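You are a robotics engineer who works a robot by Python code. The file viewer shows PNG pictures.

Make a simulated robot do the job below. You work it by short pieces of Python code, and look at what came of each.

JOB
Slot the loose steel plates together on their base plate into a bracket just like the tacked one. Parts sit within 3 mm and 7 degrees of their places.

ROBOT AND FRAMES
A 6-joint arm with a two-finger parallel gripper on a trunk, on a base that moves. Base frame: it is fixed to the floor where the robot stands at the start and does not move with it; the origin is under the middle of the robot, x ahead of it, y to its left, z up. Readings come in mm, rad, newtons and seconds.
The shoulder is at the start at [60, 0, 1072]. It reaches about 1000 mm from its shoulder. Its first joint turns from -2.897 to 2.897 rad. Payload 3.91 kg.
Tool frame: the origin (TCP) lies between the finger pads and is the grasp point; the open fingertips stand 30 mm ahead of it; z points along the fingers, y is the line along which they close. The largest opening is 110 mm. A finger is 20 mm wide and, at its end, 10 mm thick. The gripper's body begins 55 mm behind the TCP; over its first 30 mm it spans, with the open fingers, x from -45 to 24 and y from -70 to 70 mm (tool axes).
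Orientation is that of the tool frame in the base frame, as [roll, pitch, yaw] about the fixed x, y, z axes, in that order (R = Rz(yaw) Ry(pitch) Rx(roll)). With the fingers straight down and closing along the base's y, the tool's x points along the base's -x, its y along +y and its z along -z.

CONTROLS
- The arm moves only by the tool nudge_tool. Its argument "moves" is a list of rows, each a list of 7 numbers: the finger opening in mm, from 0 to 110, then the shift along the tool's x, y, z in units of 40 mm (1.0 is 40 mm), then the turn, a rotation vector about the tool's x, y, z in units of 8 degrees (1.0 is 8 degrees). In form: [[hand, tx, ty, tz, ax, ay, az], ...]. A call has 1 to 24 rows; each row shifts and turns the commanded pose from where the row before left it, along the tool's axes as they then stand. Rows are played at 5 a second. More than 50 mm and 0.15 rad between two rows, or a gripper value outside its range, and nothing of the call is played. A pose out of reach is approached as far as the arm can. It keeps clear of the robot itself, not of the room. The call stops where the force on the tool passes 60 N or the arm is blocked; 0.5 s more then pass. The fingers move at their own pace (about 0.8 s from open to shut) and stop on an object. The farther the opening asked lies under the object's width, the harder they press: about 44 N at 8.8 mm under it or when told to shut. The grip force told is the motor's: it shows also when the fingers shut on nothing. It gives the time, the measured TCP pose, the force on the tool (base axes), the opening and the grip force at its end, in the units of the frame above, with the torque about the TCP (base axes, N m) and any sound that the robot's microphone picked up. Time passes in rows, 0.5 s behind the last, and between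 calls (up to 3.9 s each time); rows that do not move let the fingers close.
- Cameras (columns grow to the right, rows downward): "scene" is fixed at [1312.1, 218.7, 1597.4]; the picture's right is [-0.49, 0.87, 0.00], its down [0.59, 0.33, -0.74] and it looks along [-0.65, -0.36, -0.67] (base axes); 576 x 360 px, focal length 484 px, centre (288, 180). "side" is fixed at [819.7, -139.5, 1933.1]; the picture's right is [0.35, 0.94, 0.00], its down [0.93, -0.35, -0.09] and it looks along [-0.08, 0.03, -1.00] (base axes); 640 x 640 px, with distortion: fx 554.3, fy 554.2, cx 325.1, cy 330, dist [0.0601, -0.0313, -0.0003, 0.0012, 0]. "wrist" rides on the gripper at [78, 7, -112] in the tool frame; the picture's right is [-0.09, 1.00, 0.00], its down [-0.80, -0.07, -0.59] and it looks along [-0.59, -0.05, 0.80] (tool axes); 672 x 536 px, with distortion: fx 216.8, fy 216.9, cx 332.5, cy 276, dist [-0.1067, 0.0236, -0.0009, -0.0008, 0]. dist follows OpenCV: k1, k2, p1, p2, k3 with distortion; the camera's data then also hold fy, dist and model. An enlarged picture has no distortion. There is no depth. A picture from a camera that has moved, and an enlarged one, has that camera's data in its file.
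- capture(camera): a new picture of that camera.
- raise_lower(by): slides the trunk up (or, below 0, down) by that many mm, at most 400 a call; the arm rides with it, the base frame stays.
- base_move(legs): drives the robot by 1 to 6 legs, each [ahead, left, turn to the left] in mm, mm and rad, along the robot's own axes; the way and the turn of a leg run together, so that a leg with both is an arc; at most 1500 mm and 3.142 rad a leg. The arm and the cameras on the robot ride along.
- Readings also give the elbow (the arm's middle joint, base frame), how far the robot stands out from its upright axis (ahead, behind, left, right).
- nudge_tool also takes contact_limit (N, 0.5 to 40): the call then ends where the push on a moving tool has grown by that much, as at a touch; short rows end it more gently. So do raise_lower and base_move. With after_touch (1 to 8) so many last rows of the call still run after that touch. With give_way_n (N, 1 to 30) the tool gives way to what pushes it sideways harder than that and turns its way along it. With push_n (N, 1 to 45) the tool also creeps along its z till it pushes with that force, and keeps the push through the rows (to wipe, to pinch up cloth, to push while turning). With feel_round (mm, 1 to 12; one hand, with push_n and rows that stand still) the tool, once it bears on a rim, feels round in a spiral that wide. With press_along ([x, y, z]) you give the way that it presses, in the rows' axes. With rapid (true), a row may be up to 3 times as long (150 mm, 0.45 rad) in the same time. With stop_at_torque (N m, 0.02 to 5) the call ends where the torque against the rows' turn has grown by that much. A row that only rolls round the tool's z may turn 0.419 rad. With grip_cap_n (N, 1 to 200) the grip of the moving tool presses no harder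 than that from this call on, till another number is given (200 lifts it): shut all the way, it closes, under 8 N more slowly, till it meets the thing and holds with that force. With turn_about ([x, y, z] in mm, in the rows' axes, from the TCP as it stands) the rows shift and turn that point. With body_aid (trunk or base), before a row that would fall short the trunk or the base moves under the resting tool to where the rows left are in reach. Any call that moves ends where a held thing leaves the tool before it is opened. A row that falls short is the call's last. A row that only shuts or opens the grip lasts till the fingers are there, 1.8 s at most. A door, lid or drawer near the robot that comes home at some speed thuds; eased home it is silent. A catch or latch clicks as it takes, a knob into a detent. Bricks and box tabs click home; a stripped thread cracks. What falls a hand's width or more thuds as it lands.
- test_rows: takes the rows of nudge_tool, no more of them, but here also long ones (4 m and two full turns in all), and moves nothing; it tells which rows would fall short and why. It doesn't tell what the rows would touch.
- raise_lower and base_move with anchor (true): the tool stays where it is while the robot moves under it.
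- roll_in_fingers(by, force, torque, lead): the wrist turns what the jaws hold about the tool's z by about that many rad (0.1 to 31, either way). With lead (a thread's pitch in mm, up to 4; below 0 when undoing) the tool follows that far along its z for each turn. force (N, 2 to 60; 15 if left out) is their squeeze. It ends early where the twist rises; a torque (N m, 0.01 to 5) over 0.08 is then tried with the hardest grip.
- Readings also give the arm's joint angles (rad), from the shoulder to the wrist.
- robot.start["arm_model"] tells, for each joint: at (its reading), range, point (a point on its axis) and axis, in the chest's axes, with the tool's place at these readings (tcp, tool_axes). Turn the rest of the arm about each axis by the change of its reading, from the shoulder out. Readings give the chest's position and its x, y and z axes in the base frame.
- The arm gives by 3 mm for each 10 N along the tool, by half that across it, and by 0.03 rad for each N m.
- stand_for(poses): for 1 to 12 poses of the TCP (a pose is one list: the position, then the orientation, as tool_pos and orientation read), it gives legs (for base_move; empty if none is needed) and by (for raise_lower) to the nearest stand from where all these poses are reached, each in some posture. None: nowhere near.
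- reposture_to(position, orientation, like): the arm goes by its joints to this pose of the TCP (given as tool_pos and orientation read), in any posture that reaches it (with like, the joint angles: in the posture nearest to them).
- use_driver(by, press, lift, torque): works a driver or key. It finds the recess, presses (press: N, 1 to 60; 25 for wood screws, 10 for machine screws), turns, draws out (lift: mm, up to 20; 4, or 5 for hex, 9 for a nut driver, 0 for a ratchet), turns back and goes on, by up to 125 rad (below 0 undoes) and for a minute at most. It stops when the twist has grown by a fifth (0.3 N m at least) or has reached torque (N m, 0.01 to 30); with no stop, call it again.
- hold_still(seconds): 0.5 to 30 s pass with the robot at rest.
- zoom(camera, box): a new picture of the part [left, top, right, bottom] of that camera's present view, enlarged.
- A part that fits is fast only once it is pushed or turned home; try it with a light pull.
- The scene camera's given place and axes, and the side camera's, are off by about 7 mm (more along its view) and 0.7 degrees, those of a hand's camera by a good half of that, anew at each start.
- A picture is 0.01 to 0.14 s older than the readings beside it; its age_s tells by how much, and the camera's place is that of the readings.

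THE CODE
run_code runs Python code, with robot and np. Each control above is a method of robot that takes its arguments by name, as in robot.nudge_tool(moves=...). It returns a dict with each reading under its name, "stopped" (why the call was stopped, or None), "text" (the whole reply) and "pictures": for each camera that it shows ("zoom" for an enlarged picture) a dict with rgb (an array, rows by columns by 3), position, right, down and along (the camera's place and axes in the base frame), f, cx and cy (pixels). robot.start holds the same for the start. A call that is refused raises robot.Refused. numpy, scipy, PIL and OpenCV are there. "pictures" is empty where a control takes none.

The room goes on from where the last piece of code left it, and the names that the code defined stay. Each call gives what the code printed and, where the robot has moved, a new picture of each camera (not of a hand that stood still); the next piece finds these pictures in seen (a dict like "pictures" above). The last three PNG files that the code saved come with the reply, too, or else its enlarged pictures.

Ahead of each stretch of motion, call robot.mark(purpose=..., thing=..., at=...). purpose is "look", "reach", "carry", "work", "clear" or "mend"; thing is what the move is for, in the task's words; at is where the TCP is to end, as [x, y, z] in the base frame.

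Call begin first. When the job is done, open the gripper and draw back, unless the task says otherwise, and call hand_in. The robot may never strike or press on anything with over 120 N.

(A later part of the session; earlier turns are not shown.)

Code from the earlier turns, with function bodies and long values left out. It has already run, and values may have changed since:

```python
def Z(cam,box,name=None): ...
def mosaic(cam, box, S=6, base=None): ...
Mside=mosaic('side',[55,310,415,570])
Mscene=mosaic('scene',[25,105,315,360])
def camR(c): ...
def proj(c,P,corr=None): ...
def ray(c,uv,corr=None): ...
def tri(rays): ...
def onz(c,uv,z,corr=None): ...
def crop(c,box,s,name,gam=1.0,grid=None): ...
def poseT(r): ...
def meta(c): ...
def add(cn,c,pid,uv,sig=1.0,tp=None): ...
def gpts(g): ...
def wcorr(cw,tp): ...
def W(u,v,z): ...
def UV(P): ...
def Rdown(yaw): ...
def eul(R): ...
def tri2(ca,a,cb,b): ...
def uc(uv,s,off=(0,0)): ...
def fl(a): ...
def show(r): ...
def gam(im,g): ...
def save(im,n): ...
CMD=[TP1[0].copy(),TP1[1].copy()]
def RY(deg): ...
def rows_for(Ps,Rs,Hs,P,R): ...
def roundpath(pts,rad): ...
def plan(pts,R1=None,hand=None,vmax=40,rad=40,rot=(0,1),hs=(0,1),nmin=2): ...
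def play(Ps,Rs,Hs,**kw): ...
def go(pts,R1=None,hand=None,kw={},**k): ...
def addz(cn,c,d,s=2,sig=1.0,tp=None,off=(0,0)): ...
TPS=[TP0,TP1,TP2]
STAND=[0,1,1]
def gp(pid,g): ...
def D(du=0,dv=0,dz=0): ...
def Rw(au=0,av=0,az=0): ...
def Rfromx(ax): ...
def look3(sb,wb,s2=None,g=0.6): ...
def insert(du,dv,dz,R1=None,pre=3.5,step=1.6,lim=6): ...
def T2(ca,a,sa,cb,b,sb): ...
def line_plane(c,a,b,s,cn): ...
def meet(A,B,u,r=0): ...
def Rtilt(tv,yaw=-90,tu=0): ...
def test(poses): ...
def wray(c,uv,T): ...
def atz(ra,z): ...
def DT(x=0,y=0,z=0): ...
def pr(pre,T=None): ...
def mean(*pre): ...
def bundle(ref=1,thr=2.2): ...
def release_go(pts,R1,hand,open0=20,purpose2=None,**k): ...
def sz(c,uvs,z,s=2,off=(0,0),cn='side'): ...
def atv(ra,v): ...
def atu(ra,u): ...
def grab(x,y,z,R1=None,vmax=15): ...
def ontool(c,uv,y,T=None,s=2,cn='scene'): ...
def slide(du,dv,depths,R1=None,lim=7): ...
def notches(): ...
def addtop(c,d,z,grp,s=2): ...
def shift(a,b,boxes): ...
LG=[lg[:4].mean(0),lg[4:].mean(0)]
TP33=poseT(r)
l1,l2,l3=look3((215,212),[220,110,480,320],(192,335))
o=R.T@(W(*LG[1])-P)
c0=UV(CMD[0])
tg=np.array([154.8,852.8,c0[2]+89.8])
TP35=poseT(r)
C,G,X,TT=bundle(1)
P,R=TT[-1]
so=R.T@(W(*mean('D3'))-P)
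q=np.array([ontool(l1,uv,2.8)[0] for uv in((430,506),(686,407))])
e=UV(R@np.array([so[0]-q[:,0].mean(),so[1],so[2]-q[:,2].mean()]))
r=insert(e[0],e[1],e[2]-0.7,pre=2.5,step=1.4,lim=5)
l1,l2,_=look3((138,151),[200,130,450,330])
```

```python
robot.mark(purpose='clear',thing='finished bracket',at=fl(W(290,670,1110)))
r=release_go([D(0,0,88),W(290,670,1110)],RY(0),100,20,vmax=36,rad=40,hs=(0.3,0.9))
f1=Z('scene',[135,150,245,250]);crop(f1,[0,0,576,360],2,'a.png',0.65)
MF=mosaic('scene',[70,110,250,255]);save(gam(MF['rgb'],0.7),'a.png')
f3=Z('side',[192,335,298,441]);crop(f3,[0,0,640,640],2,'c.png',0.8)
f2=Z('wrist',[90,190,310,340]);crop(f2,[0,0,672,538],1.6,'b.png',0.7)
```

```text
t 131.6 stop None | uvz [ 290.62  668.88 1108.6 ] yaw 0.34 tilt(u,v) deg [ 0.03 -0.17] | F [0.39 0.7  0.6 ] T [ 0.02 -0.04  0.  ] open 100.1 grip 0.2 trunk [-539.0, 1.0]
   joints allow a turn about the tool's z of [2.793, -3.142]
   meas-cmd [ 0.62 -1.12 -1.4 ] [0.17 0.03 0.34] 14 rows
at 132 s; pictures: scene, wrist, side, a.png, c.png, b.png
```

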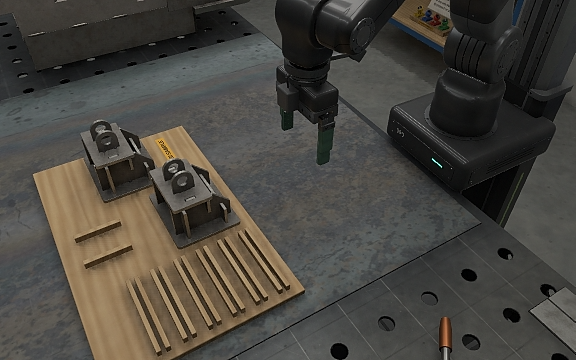

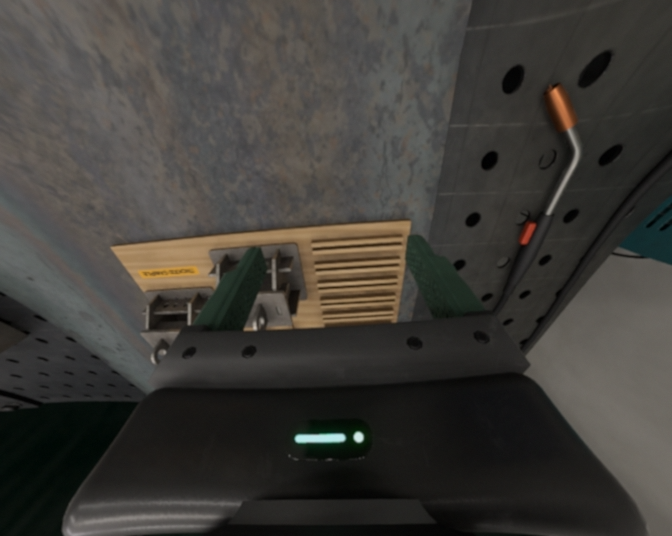

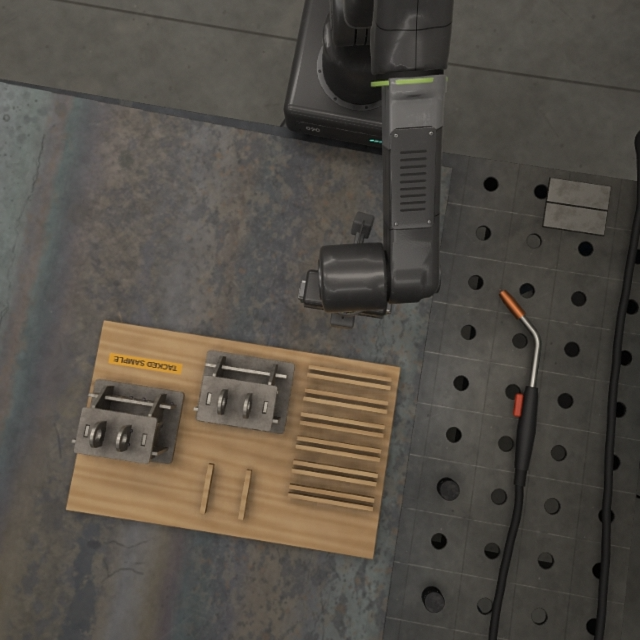

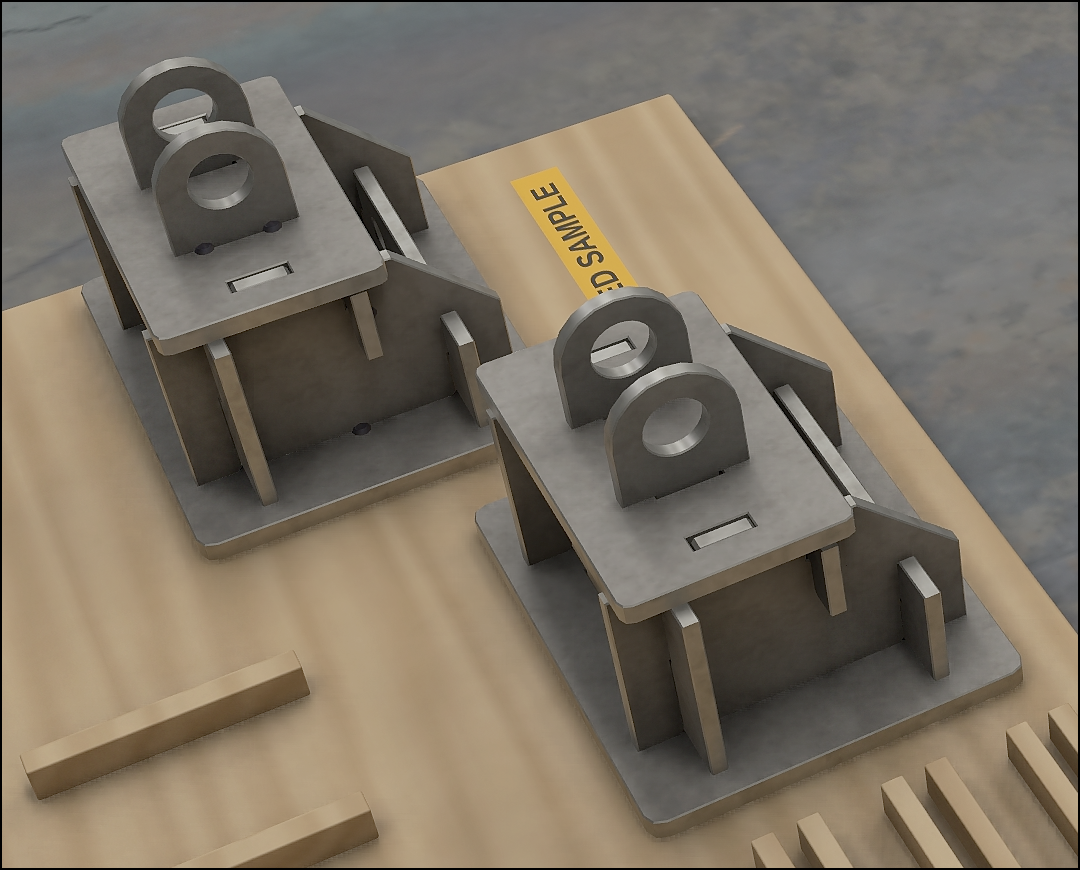

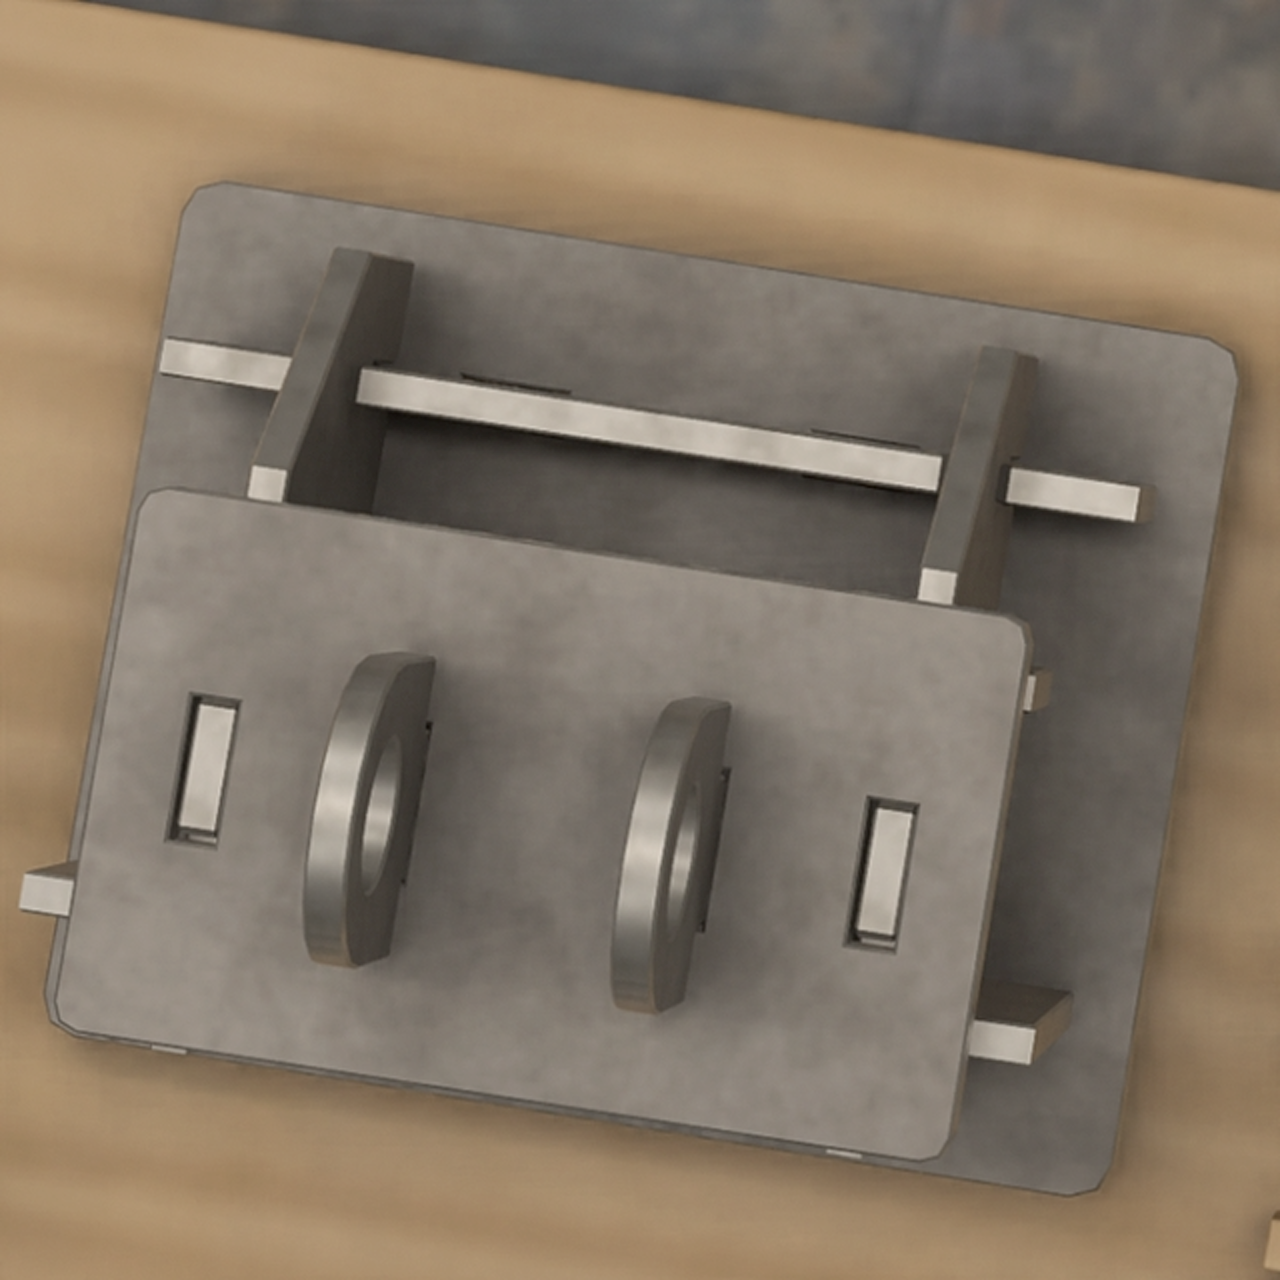

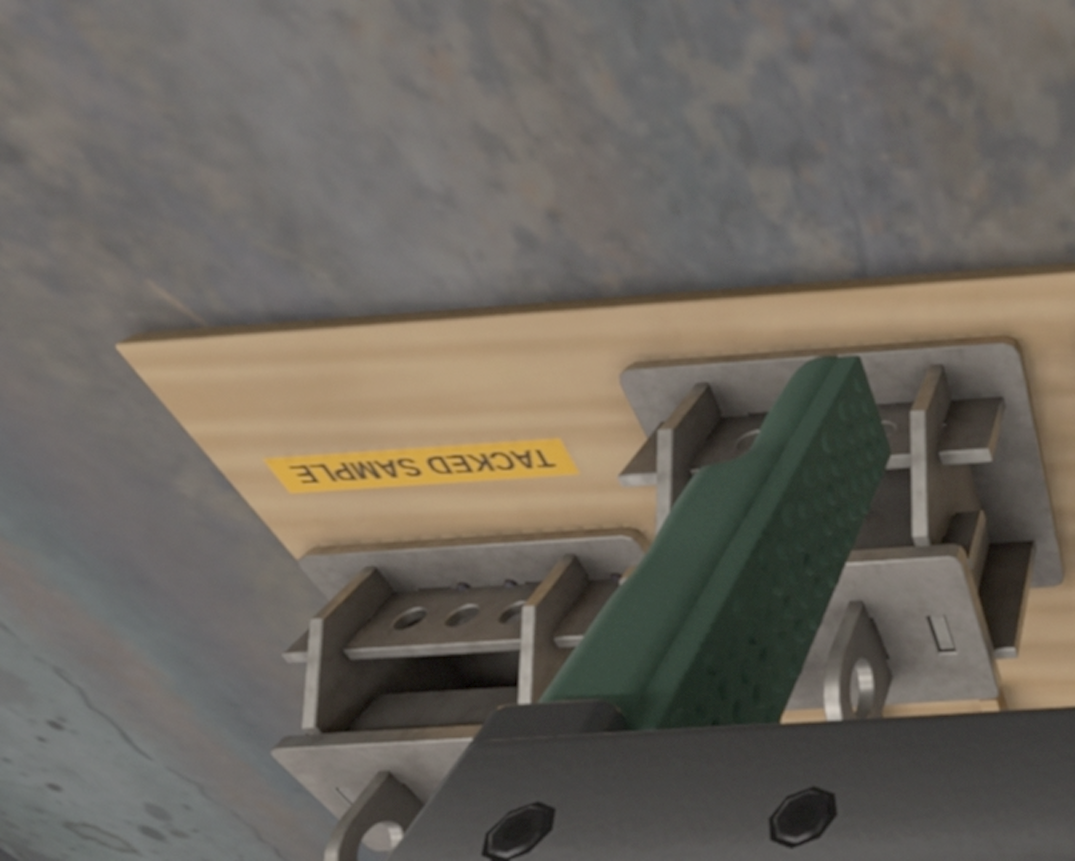

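```python
S=dict(bc2=((1195,1031),(397,1211)),bc1=((1340,196),(1256,893)),low=((1191,382),(1006,733)),tall=((1035,936),(421,766)),sideB=((969,446),(841,523)),sideA=((304,339),(636,175)),bar=((1097,566),(790,769)),top=((893,825),(460,608)),lug2=((738,571),(622,424)),lug1=((388,818),(244,359)))
B=dict(bc2=((1097,1189),(655,823)),bc1=((1232,353),(1021,667)),low=((1136,521),(926,597)),tall=((1031,1064),(682,627)),sideB=((957,573),(857,505)),sideA=((287,470),(730,333)),bar=((1048,707),(832,615)),top=((895,954),(693,552)),lug2=((732,704),(749,458)),lug1=((388,955),(572,428)))
PSm={k:UV(tri([ray(Mside,uc(a,2,(100,400)),C['side']),ray(Mscene,uc(b,2.4,(310,70)),C['scene'])])[0]) for k,(a,b) in S.items()}
PB={k:UV(tri([ray(f3,uc(a,2),C['side']),ray(MF,b,C['scene'])])[0]) for k,(a,b) in B.items()}
o=(PB['bc1']+PB['bc2']-PSm['bc1']-PSm['bc2'])/2
for k in S: print(k,PB[k]-PSm[k]-o,round(float(np.linalg.norm(PB[k]-PSm[k]-o)),1))
print('lug crowns',sz(f3,[(337,805),(643,851)],997.8),'slots',mean('D2'),mean('D3'))
```

```text
bc2 [-0.09 -0.09  0.68] 0.7
bc1 [ 0.09  0.09 -0.68] 0.7
low [-0.03 -0.82  1.56] 1.8
tall [-0.13 -0.5   1.43] 1.5
sideB [ 0.24 -1.11  1.02] 1.5
sideA [ 0.06 -0.04  0.61] 0.6
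bar [ 0.78 -0.95  2.15] 2.5
top [-0.39 -0.13  0.8 ] 0.9
lug2 [-0.74  0.57  1.57] 1.8
lug1 [-0.2   0.91  1.13] 1.5
lug crowns [[111.37 851.39 997.8 ]
 [154.41 851.02 997.8 ]] slots [111.03 852.66 951.8 ] [154.96 852.48 951.81]
at 132 s; pictures: none, as the robot has not moved
```

Request:
hand_in()

```text
Handed in.
```

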